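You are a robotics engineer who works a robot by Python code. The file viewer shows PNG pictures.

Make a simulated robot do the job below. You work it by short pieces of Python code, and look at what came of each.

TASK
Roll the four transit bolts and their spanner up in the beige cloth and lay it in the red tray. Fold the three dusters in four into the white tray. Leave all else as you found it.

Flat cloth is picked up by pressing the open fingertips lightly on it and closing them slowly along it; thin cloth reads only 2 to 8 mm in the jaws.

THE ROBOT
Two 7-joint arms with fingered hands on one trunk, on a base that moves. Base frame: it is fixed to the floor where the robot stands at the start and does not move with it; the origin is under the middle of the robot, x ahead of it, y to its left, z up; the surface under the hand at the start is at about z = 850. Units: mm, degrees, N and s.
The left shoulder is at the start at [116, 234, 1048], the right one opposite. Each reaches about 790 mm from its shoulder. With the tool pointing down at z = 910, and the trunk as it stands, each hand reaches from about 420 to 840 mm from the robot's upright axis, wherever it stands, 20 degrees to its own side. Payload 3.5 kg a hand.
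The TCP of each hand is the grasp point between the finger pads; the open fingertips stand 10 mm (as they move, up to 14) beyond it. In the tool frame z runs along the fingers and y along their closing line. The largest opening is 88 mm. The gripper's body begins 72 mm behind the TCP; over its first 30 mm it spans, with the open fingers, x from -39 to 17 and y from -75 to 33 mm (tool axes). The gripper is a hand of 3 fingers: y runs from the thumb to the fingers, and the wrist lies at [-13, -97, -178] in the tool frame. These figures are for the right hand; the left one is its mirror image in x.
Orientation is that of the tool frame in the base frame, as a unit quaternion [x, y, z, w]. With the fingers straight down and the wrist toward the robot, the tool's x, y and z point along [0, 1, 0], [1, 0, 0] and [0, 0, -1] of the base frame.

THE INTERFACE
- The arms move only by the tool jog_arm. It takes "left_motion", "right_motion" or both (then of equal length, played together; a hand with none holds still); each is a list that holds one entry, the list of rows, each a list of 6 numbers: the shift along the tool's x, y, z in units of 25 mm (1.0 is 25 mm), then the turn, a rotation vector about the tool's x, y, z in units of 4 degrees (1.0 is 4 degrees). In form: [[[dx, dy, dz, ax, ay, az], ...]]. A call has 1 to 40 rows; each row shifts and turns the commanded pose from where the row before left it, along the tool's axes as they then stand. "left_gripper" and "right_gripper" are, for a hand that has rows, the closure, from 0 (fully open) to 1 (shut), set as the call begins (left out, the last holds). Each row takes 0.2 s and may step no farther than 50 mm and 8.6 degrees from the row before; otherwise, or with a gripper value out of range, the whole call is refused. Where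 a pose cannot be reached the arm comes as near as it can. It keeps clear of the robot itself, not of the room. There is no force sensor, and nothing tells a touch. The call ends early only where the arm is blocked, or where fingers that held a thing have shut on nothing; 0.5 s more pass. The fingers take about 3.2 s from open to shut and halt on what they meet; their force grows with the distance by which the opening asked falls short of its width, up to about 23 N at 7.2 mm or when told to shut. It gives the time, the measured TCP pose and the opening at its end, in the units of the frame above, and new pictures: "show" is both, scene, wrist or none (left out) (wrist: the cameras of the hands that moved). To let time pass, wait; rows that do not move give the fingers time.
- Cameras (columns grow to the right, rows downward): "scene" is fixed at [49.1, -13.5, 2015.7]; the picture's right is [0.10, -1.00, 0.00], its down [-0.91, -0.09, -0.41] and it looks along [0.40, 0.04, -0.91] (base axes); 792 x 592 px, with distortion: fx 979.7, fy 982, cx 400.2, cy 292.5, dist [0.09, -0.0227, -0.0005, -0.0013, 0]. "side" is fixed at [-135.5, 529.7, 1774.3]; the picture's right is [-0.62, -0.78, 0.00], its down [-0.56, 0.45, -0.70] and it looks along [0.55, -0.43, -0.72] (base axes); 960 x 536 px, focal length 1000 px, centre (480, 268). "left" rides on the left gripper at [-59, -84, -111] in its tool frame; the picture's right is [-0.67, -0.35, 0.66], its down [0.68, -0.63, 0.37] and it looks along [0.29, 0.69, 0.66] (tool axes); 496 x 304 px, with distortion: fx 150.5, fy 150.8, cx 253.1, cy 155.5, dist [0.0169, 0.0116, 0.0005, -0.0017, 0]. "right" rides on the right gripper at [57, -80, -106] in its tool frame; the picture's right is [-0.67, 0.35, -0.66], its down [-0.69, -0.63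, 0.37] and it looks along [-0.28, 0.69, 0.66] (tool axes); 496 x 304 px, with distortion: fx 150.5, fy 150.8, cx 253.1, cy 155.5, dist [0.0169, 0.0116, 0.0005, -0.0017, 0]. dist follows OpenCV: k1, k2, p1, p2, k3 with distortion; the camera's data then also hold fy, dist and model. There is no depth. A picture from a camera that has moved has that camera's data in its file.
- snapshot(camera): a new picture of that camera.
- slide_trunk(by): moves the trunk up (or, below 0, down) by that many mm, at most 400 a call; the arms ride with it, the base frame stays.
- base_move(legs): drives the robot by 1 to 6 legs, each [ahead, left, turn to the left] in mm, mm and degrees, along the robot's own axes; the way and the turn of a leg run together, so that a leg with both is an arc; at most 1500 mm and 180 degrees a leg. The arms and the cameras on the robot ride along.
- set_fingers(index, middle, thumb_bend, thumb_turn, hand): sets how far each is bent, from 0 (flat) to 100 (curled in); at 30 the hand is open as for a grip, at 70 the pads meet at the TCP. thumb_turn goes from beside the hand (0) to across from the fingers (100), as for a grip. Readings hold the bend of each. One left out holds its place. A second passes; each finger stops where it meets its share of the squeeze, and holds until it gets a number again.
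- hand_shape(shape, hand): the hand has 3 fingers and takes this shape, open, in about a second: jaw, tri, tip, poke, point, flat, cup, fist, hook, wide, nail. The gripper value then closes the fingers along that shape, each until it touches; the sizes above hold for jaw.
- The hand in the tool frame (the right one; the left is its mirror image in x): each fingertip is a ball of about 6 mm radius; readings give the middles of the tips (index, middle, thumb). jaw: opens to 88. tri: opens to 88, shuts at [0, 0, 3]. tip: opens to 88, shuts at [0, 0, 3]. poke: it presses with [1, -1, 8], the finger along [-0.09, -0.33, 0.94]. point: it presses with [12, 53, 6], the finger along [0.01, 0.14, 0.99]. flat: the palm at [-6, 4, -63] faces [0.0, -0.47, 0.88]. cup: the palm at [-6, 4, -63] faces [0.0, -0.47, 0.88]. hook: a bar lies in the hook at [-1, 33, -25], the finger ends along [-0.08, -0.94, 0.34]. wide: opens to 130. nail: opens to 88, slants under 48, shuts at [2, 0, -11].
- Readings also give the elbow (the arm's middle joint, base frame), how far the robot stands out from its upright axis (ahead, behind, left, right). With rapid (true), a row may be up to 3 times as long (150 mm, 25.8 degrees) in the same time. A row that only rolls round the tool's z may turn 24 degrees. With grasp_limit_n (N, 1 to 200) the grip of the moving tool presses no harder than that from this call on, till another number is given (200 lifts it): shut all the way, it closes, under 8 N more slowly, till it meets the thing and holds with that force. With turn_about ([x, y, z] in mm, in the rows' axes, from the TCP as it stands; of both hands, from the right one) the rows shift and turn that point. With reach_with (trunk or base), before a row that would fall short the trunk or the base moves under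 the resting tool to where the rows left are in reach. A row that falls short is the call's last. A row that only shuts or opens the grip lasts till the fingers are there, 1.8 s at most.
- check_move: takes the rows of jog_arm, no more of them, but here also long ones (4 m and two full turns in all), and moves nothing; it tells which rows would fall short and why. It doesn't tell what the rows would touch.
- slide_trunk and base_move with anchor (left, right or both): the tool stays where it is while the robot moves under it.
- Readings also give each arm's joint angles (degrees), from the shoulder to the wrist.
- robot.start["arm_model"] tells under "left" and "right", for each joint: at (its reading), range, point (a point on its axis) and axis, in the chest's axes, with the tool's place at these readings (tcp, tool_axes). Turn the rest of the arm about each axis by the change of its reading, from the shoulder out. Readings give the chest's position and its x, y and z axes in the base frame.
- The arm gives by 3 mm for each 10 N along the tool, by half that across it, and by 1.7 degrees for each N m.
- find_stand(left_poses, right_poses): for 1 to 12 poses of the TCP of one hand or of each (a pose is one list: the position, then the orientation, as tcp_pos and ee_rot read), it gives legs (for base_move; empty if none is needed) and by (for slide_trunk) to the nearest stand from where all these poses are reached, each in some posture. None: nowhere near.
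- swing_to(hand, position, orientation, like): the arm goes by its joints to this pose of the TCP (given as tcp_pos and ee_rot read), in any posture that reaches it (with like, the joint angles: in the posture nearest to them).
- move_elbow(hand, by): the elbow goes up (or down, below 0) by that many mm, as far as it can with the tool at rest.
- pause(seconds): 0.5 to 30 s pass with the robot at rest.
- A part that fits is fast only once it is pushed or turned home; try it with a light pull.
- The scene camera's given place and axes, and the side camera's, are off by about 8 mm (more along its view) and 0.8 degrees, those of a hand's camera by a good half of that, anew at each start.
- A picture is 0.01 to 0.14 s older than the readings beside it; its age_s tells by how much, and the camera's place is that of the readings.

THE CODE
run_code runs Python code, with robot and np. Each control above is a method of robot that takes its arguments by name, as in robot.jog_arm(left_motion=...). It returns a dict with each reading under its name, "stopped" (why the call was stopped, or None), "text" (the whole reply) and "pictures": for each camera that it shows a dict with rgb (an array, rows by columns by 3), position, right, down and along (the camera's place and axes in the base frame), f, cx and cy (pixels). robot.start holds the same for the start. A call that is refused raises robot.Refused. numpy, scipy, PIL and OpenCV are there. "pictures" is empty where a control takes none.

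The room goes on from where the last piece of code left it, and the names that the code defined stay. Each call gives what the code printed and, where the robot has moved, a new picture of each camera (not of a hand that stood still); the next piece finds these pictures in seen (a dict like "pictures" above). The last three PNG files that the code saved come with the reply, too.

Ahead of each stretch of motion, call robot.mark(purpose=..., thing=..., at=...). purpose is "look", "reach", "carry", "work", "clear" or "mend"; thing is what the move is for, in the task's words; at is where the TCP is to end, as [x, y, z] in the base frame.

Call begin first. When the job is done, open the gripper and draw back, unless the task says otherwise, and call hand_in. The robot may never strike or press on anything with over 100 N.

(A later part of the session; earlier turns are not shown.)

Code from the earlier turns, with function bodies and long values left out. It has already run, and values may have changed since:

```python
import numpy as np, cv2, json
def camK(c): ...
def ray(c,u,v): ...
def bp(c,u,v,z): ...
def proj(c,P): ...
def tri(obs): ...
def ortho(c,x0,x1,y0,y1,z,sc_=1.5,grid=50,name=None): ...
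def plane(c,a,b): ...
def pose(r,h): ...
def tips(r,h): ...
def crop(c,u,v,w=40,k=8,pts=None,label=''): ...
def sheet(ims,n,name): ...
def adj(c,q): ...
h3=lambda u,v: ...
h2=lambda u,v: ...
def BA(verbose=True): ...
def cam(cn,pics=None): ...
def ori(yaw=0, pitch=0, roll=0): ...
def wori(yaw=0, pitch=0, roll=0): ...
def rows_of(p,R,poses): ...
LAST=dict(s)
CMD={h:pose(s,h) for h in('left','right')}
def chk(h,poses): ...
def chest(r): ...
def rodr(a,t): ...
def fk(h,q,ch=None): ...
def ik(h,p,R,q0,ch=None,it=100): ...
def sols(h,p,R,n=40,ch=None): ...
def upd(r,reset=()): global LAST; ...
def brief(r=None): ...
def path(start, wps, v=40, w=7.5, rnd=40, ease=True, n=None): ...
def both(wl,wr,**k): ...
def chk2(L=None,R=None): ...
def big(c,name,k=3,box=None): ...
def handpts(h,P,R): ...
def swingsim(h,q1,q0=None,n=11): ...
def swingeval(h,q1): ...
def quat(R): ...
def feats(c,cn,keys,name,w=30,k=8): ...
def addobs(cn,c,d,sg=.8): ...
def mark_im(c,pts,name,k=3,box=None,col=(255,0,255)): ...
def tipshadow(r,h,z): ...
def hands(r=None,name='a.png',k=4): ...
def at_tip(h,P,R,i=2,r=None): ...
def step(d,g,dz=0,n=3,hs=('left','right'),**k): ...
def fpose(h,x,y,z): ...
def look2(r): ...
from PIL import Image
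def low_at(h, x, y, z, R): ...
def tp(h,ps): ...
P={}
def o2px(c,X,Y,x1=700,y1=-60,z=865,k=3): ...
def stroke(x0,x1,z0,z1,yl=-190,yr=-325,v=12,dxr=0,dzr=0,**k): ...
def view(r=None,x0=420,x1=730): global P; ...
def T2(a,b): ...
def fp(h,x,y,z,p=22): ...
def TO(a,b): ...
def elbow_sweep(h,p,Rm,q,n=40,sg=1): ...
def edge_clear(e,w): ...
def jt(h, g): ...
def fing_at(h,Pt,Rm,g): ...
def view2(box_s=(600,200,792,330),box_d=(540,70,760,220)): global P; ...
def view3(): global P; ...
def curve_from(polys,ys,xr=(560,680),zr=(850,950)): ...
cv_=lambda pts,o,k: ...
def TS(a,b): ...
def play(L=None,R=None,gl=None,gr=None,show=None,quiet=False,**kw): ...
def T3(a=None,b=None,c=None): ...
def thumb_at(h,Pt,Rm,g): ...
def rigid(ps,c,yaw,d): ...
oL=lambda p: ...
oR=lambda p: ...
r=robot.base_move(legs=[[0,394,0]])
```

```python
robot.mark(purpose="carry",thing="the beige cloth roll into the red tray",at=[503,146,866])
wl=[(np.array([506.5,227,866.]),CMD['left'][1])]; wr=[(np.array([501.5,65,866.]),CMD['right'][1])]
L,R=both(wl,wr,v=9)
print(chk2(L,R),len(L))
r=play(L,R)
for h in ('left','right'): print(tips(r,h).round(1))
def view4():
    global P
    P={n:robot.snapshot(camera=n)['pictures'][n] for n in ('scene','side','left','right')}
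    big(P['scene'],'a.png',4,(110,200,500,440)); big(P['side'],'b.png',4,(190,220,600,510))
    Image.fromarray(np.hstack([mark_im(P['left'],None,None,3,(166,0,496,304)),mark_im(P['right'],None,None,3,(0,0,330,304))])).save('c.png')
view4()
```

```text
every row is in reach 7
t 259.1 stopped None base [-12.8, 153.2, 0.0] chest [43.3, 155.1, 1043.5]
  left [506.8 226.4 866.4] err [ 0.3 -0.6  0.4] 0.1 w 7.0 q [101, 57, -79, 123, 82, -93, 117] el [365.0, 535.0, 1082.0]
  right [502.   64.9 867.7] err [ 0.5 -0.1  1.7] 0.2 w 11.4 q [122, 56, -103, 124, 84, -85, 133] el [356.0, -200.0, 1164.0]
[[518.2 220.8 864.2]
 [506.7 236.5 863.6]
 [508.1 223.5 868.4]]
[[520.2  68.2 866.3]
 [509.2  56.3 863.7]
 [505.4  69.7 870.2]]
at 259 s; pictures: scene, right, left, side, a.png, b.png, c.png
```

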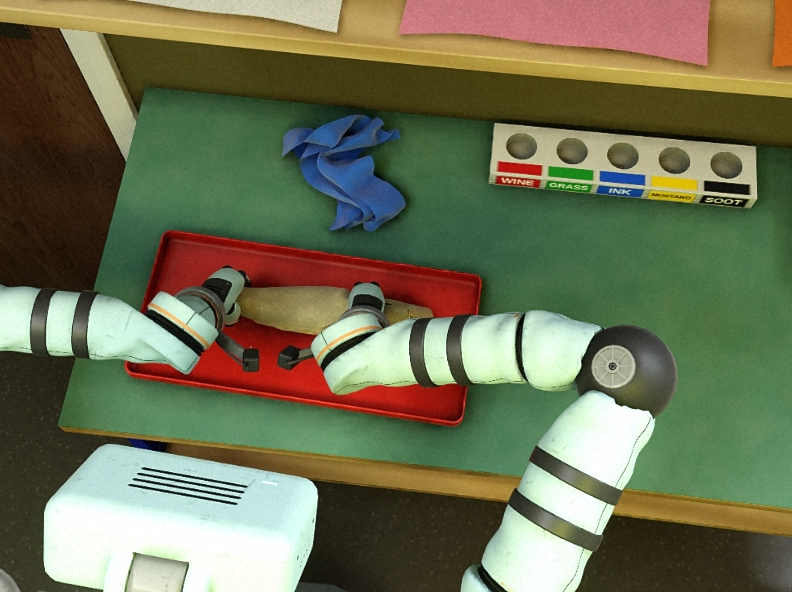

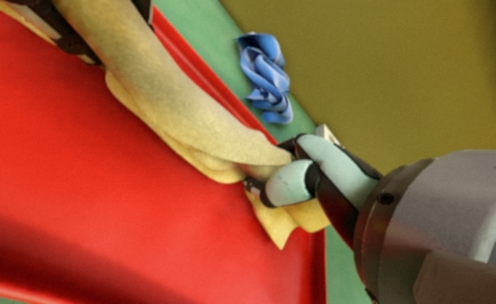

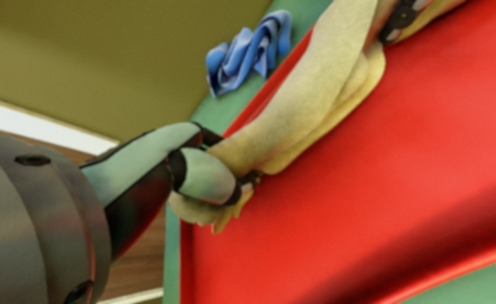

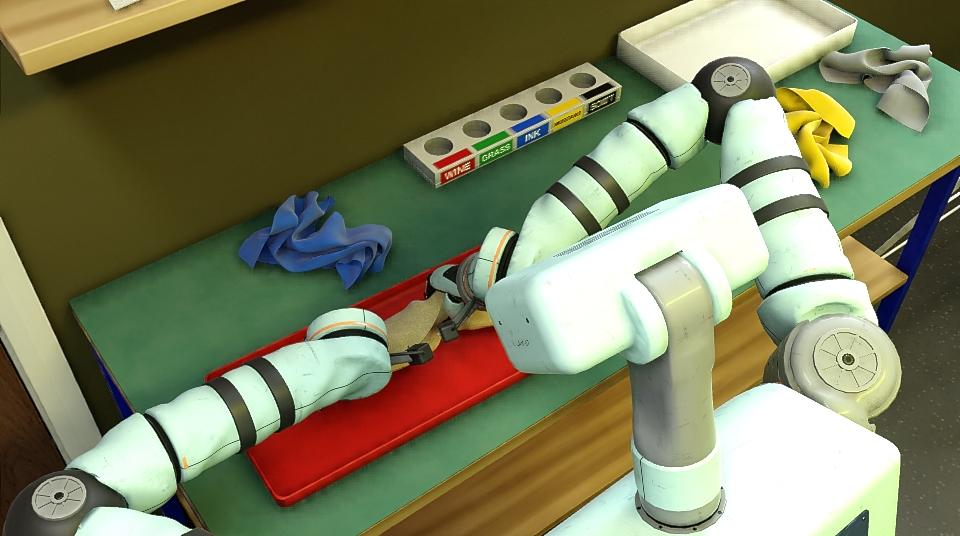

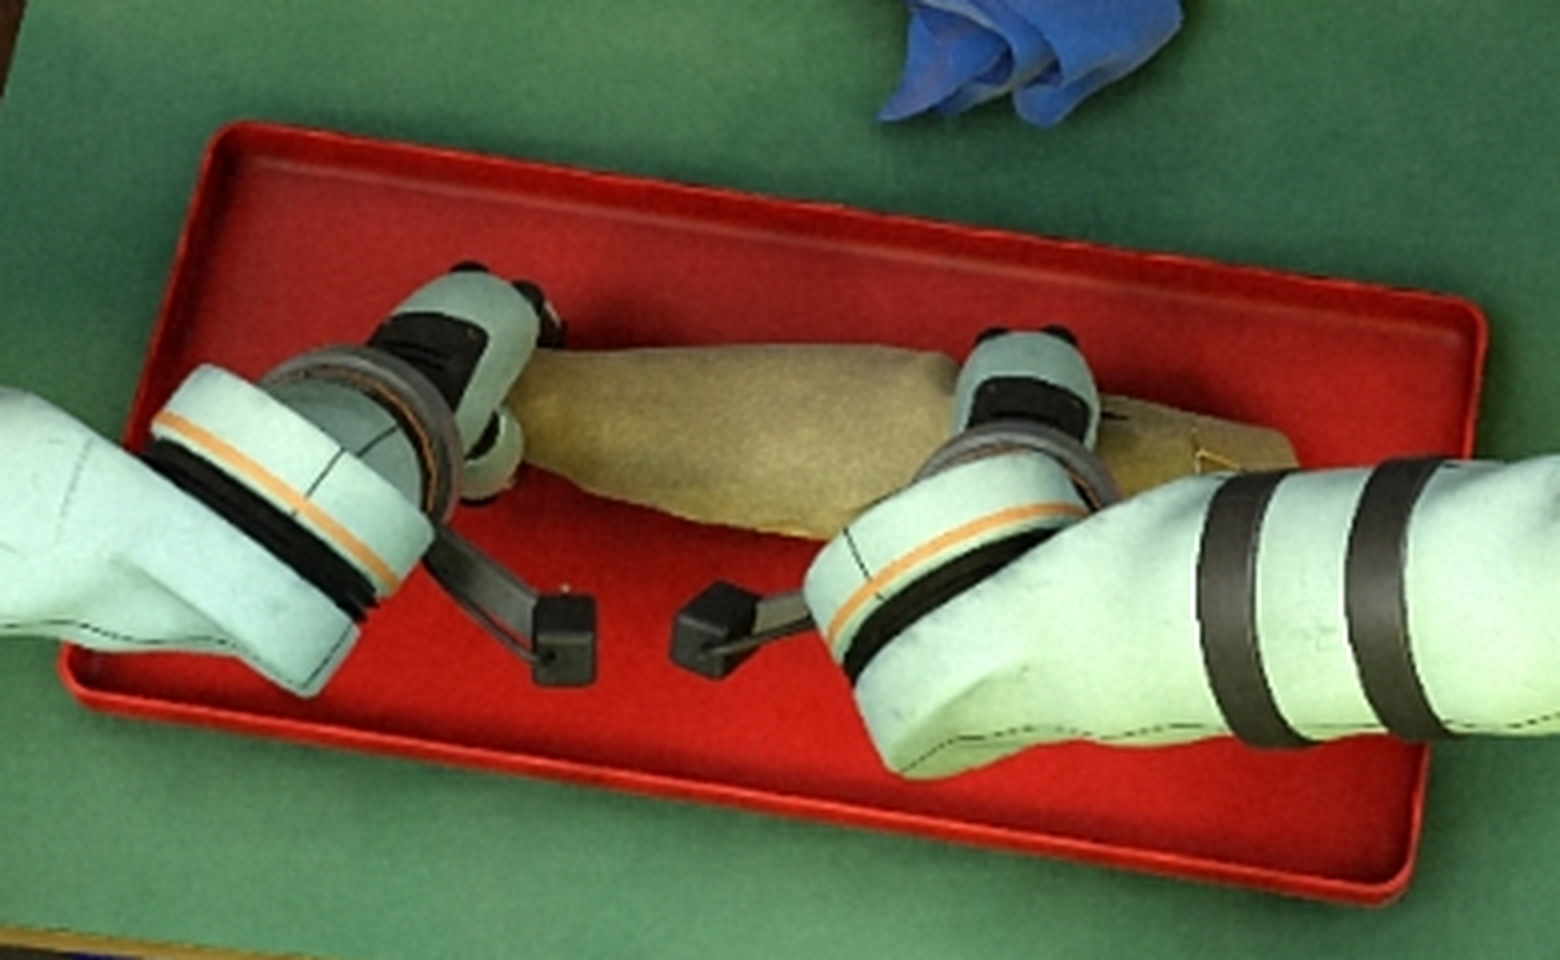

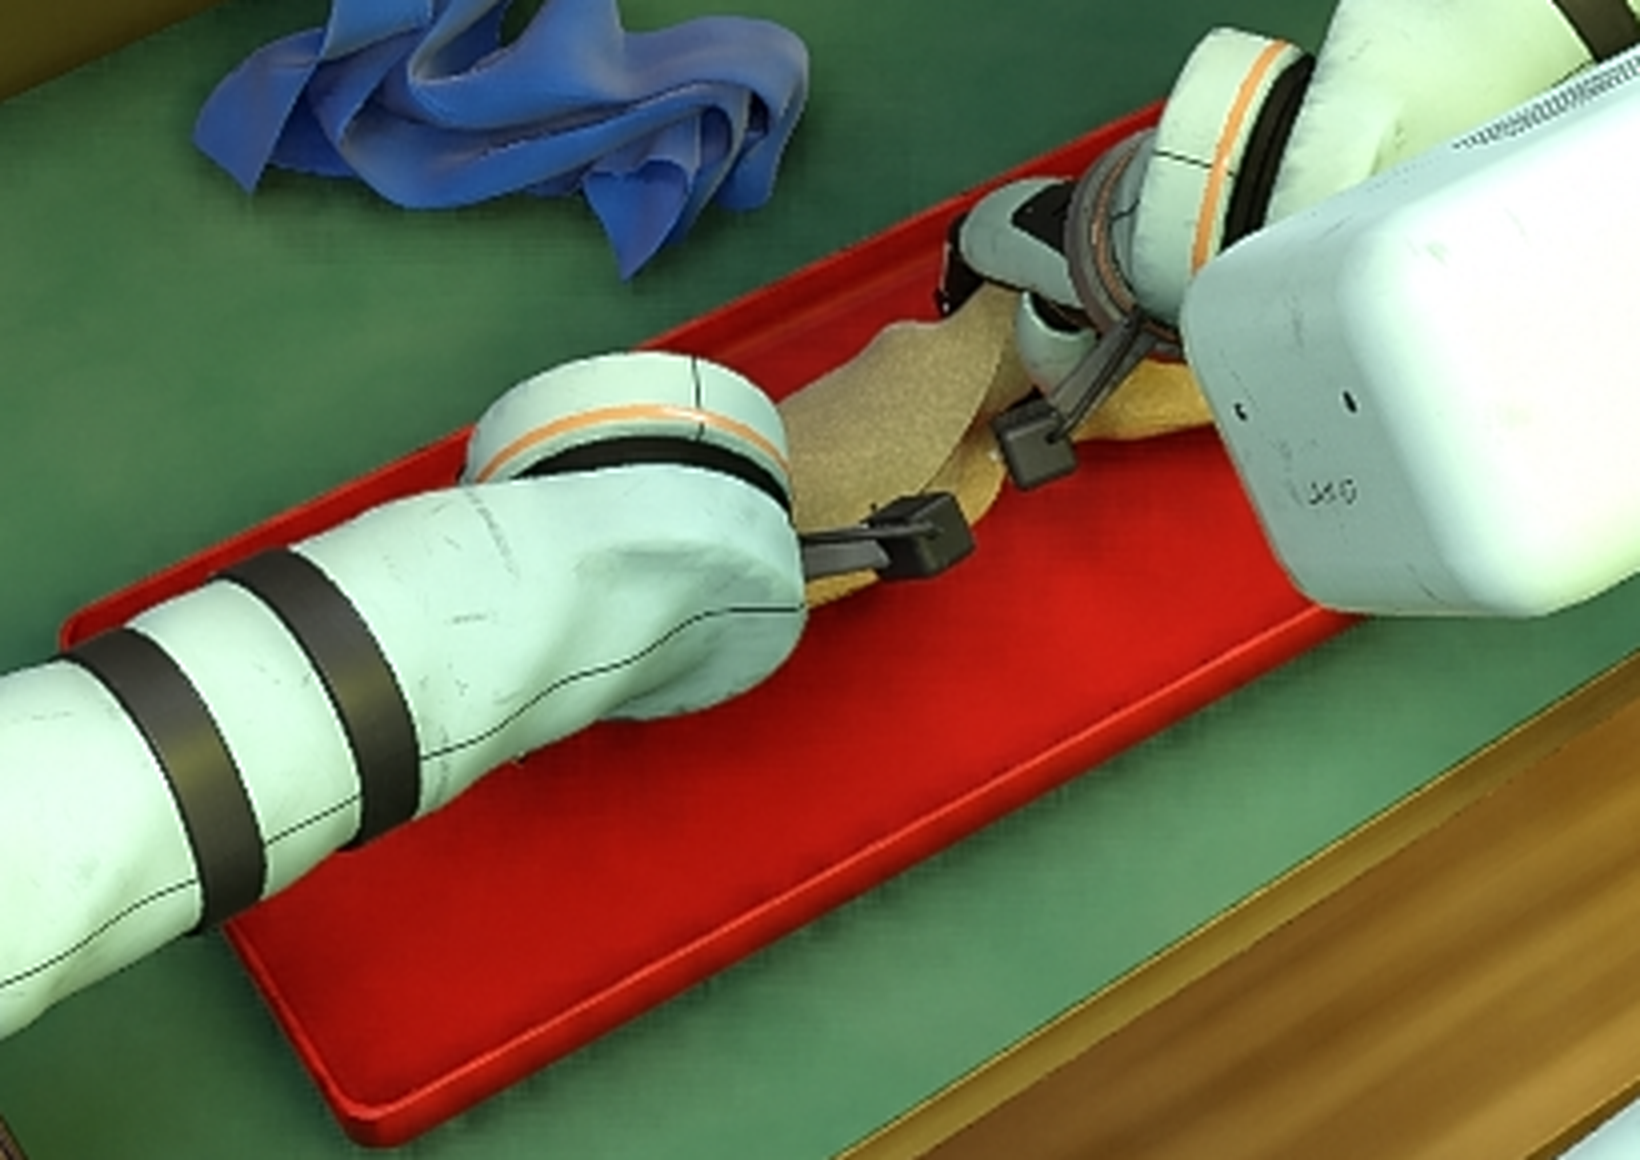

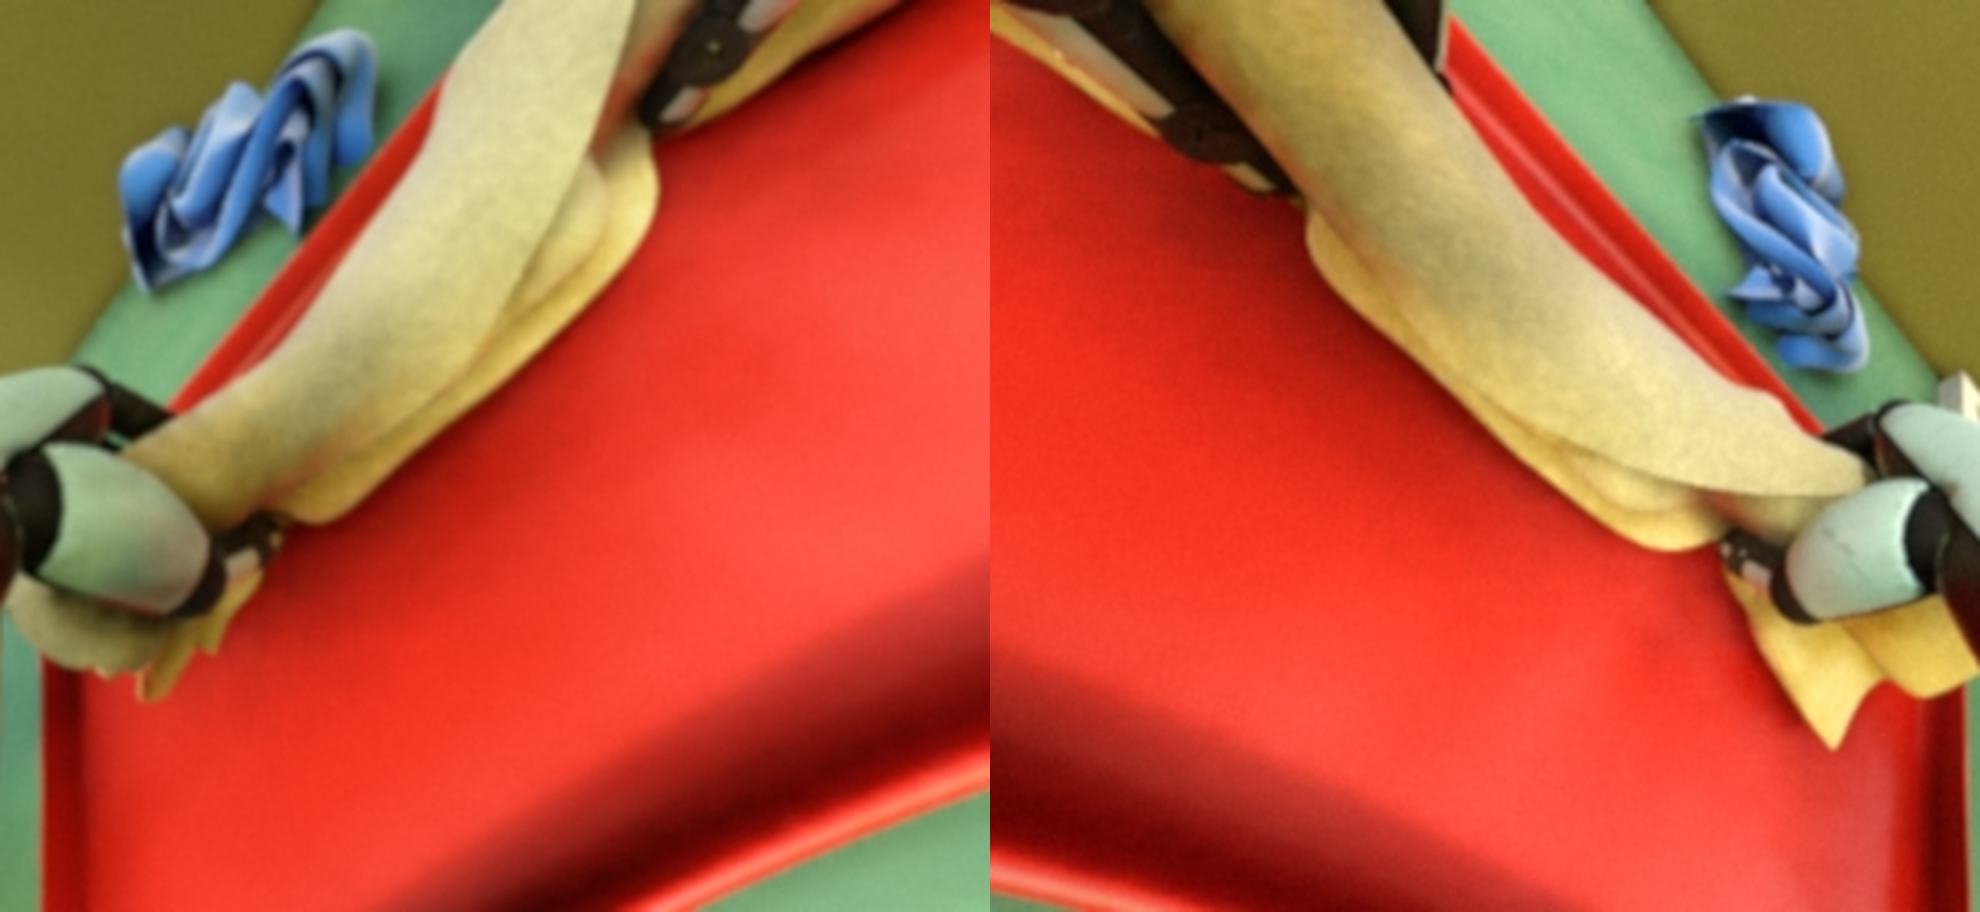

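```python
robot.mark(purpose="clear",thing="the beige cloth roll in the red tray",at=[480,146,867])
n=10
L=[(CMD['left'][0]-CMD['left'][1][:,1]*2.5*(i+1)+[0,0,min(1,.3*i)],CMD['left'][1]) for i in range(n)]
R=[(CMD['right'][0]-CMD['right'][1][:,1]*2.3*(i+1)+[0,0,min(1.5,.4*i)],CMD['right'][1]) for i in range(n)]
print(chk2(L,R))
try: r=play(L,R,gl=0.25,gr=0.25)
except RuntimeError as e: print(e)
r=LAST
for h in ('left','right'): print(tips(r,h).round(1))
view4()
```

```text
every row is in reach
t 261.7 stopped None base [-12.8, 153.2, 0.0] chest [43.5, 154.8, 1043.5]
  left [481.8 228.1 867.1] err [ 0.2 -1.5  0.4] 0.2 w 66.0 q [102, 58, -80, 128, 83, -96, 122] el [362.0, 538.0, 1087.0]
  right [478.1  66.4 867.2] err [-0.5 -0.5  0. ] 0.2 w 66.0 q [124, 56, -103, 129, 85, -87, 138] el [355.0, -198.0, 1170.0]
[[520.3 219.2 864.5]
 [521.8 233.8 864.9]
 [442.1 232.3 863.6]]
[[517.8  68.1 864.6]
 [515.9  54.  864.7]
 [438.8  69.2 863.9]]
at 262 s; pictures: scene, right, left, side, a.png, b.png, c.png
```

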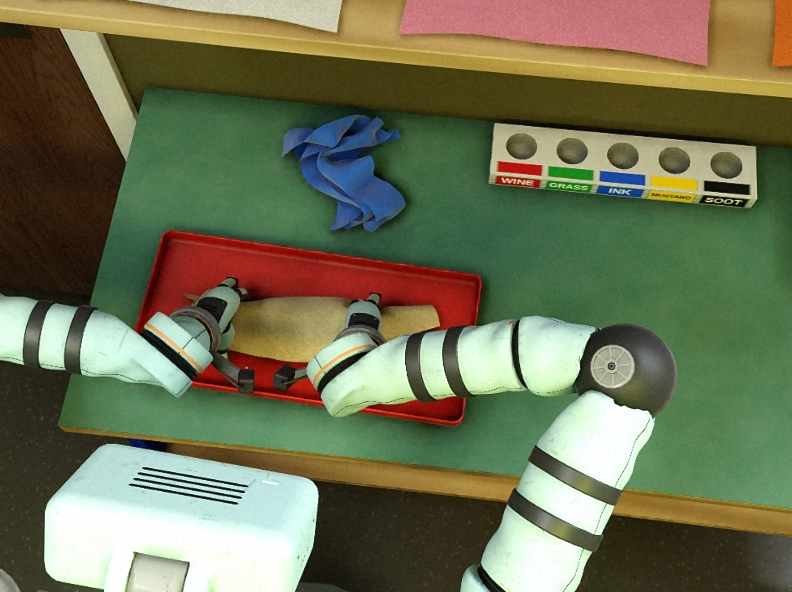

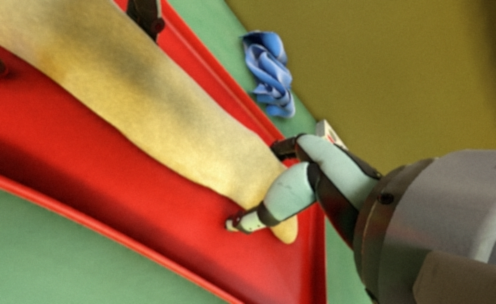

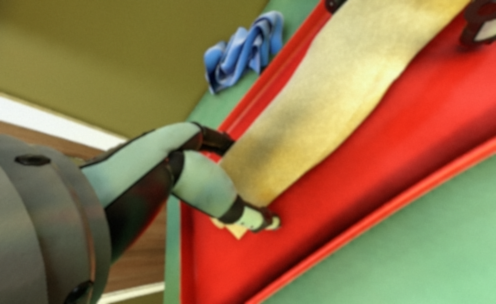

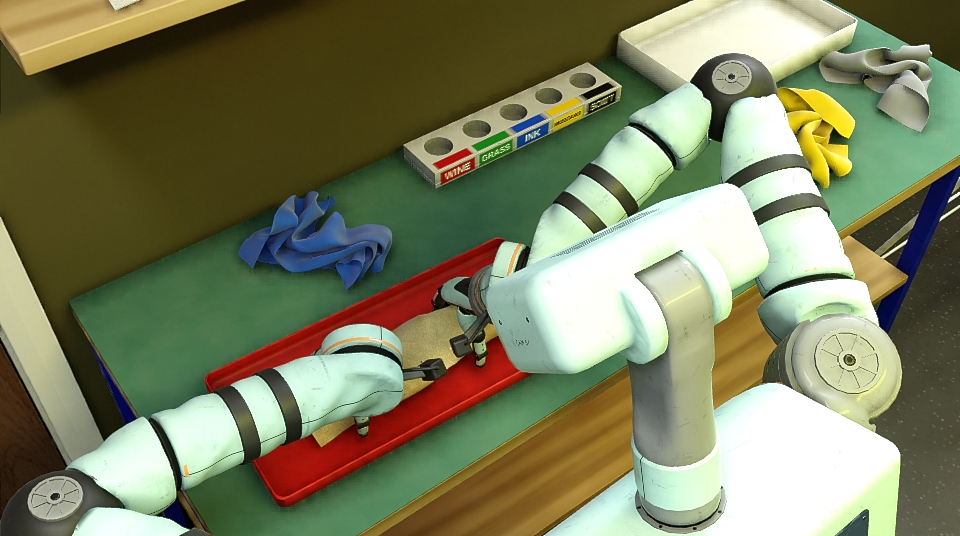

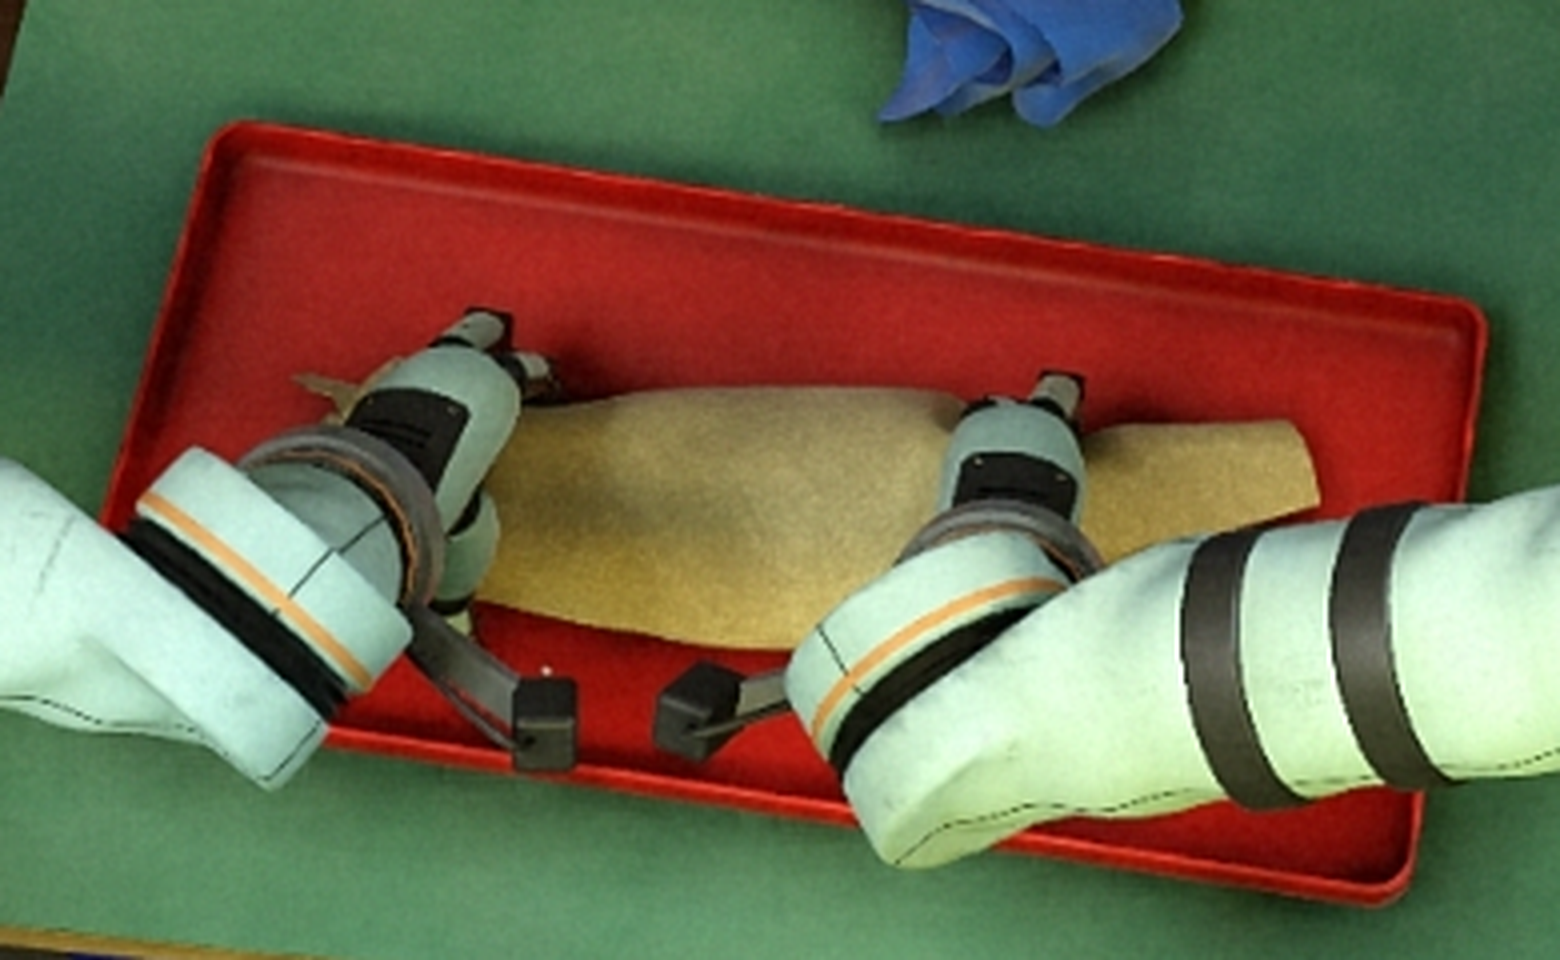

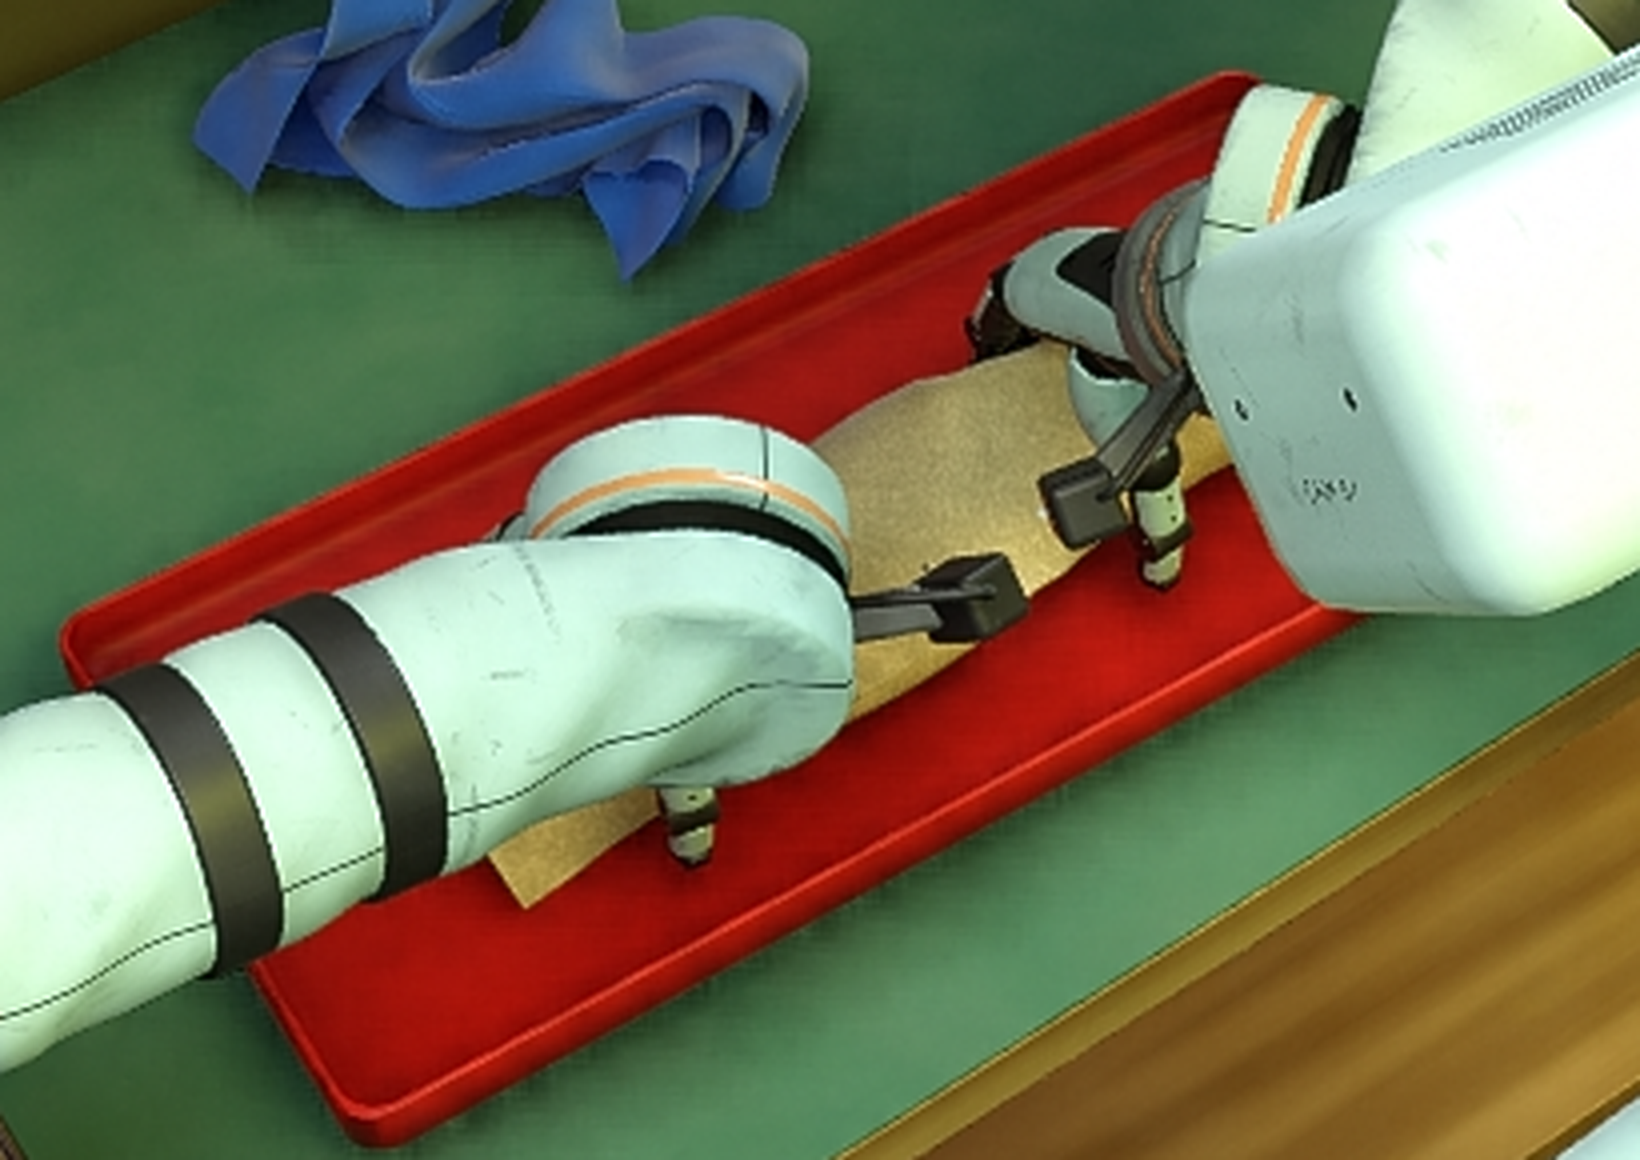

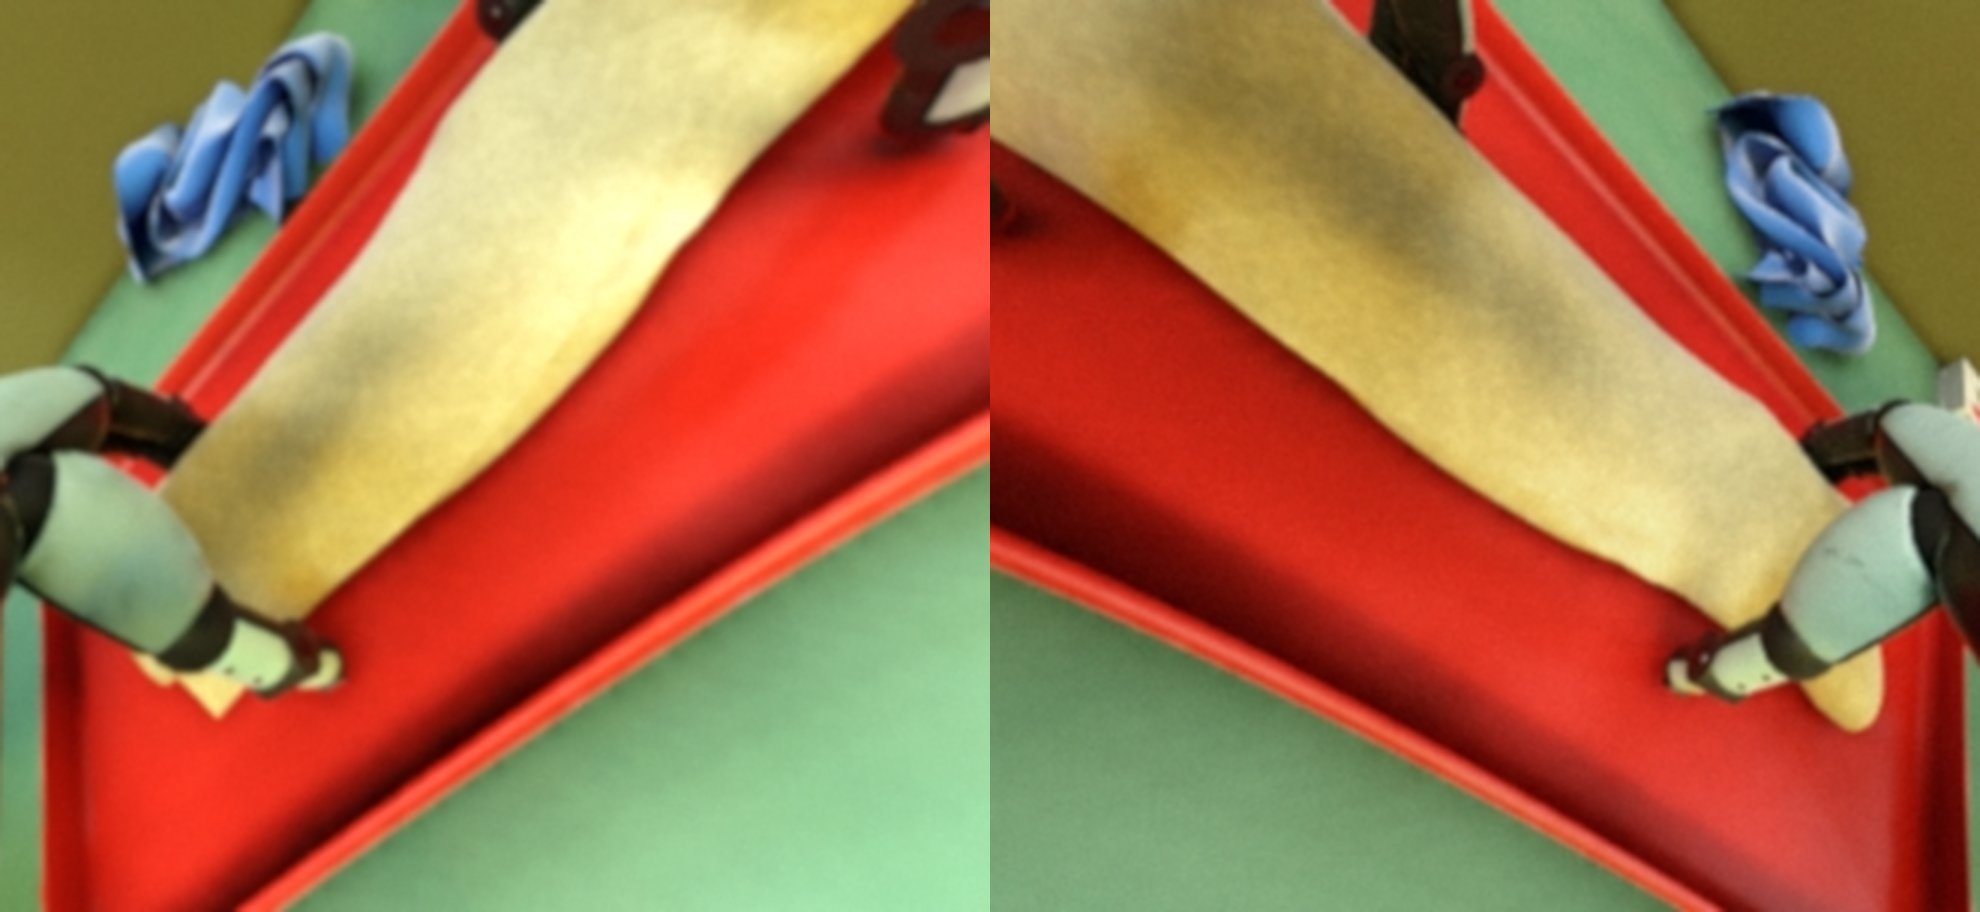

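```python
robot.mark(purpose="clear",thing="the beige cloth roll in the red tray",at=[480,146,990])
def rel(h):
    p,Rm=CMD[h]; y=Rm[:,1]
    a=[(p+y*2.4*(i+1)+[0,0,.5*(i+1)],Rm) for i in range(4)]
    q=a[-1][0]
    return a,q
aL,qL=rel('left'); aR,qR=rel('right')
bL=path(aL[-1],[(qL+[0,0,60],CMD['left'][1]),(np.array([470,300,1000.]),ori(0,12,0))],v=30)
bR=path(aR[-1],[(qR+[0,0,60],CMD['right'][1]),(np.array([470,60,1000.]),ori(0,12,0))],v=30,n=len(bL))
L=aL+bL; R=aR+bR
print(chk2(L,R))
r=play(L,R,gl=0,gr=0)
view4()
```

```text
every row is in reach
t 264.6 stopped None base [-12.8, 153.2, 0.0] chest [43.1, 154.9, 1043.4]
  left [ 469.8  298.7 1000.5] err [-0.2 -1.3  0.5] 0.3 w 80.9 q [116, 77, -73, 138, 98, -103, 123] el [292.0, 596.0, 1162.0]
  right [470.1  58.6 999.3] err [ 0.1 -1.4 -0.7] 0.1 w 81.1 q [138, 67, -96, 135, 96, -92, 130] el [299.0, -230.0, 1229.0]
at 265 s; pictures: scene, right, left, side, a.png, b.png, c.png
```

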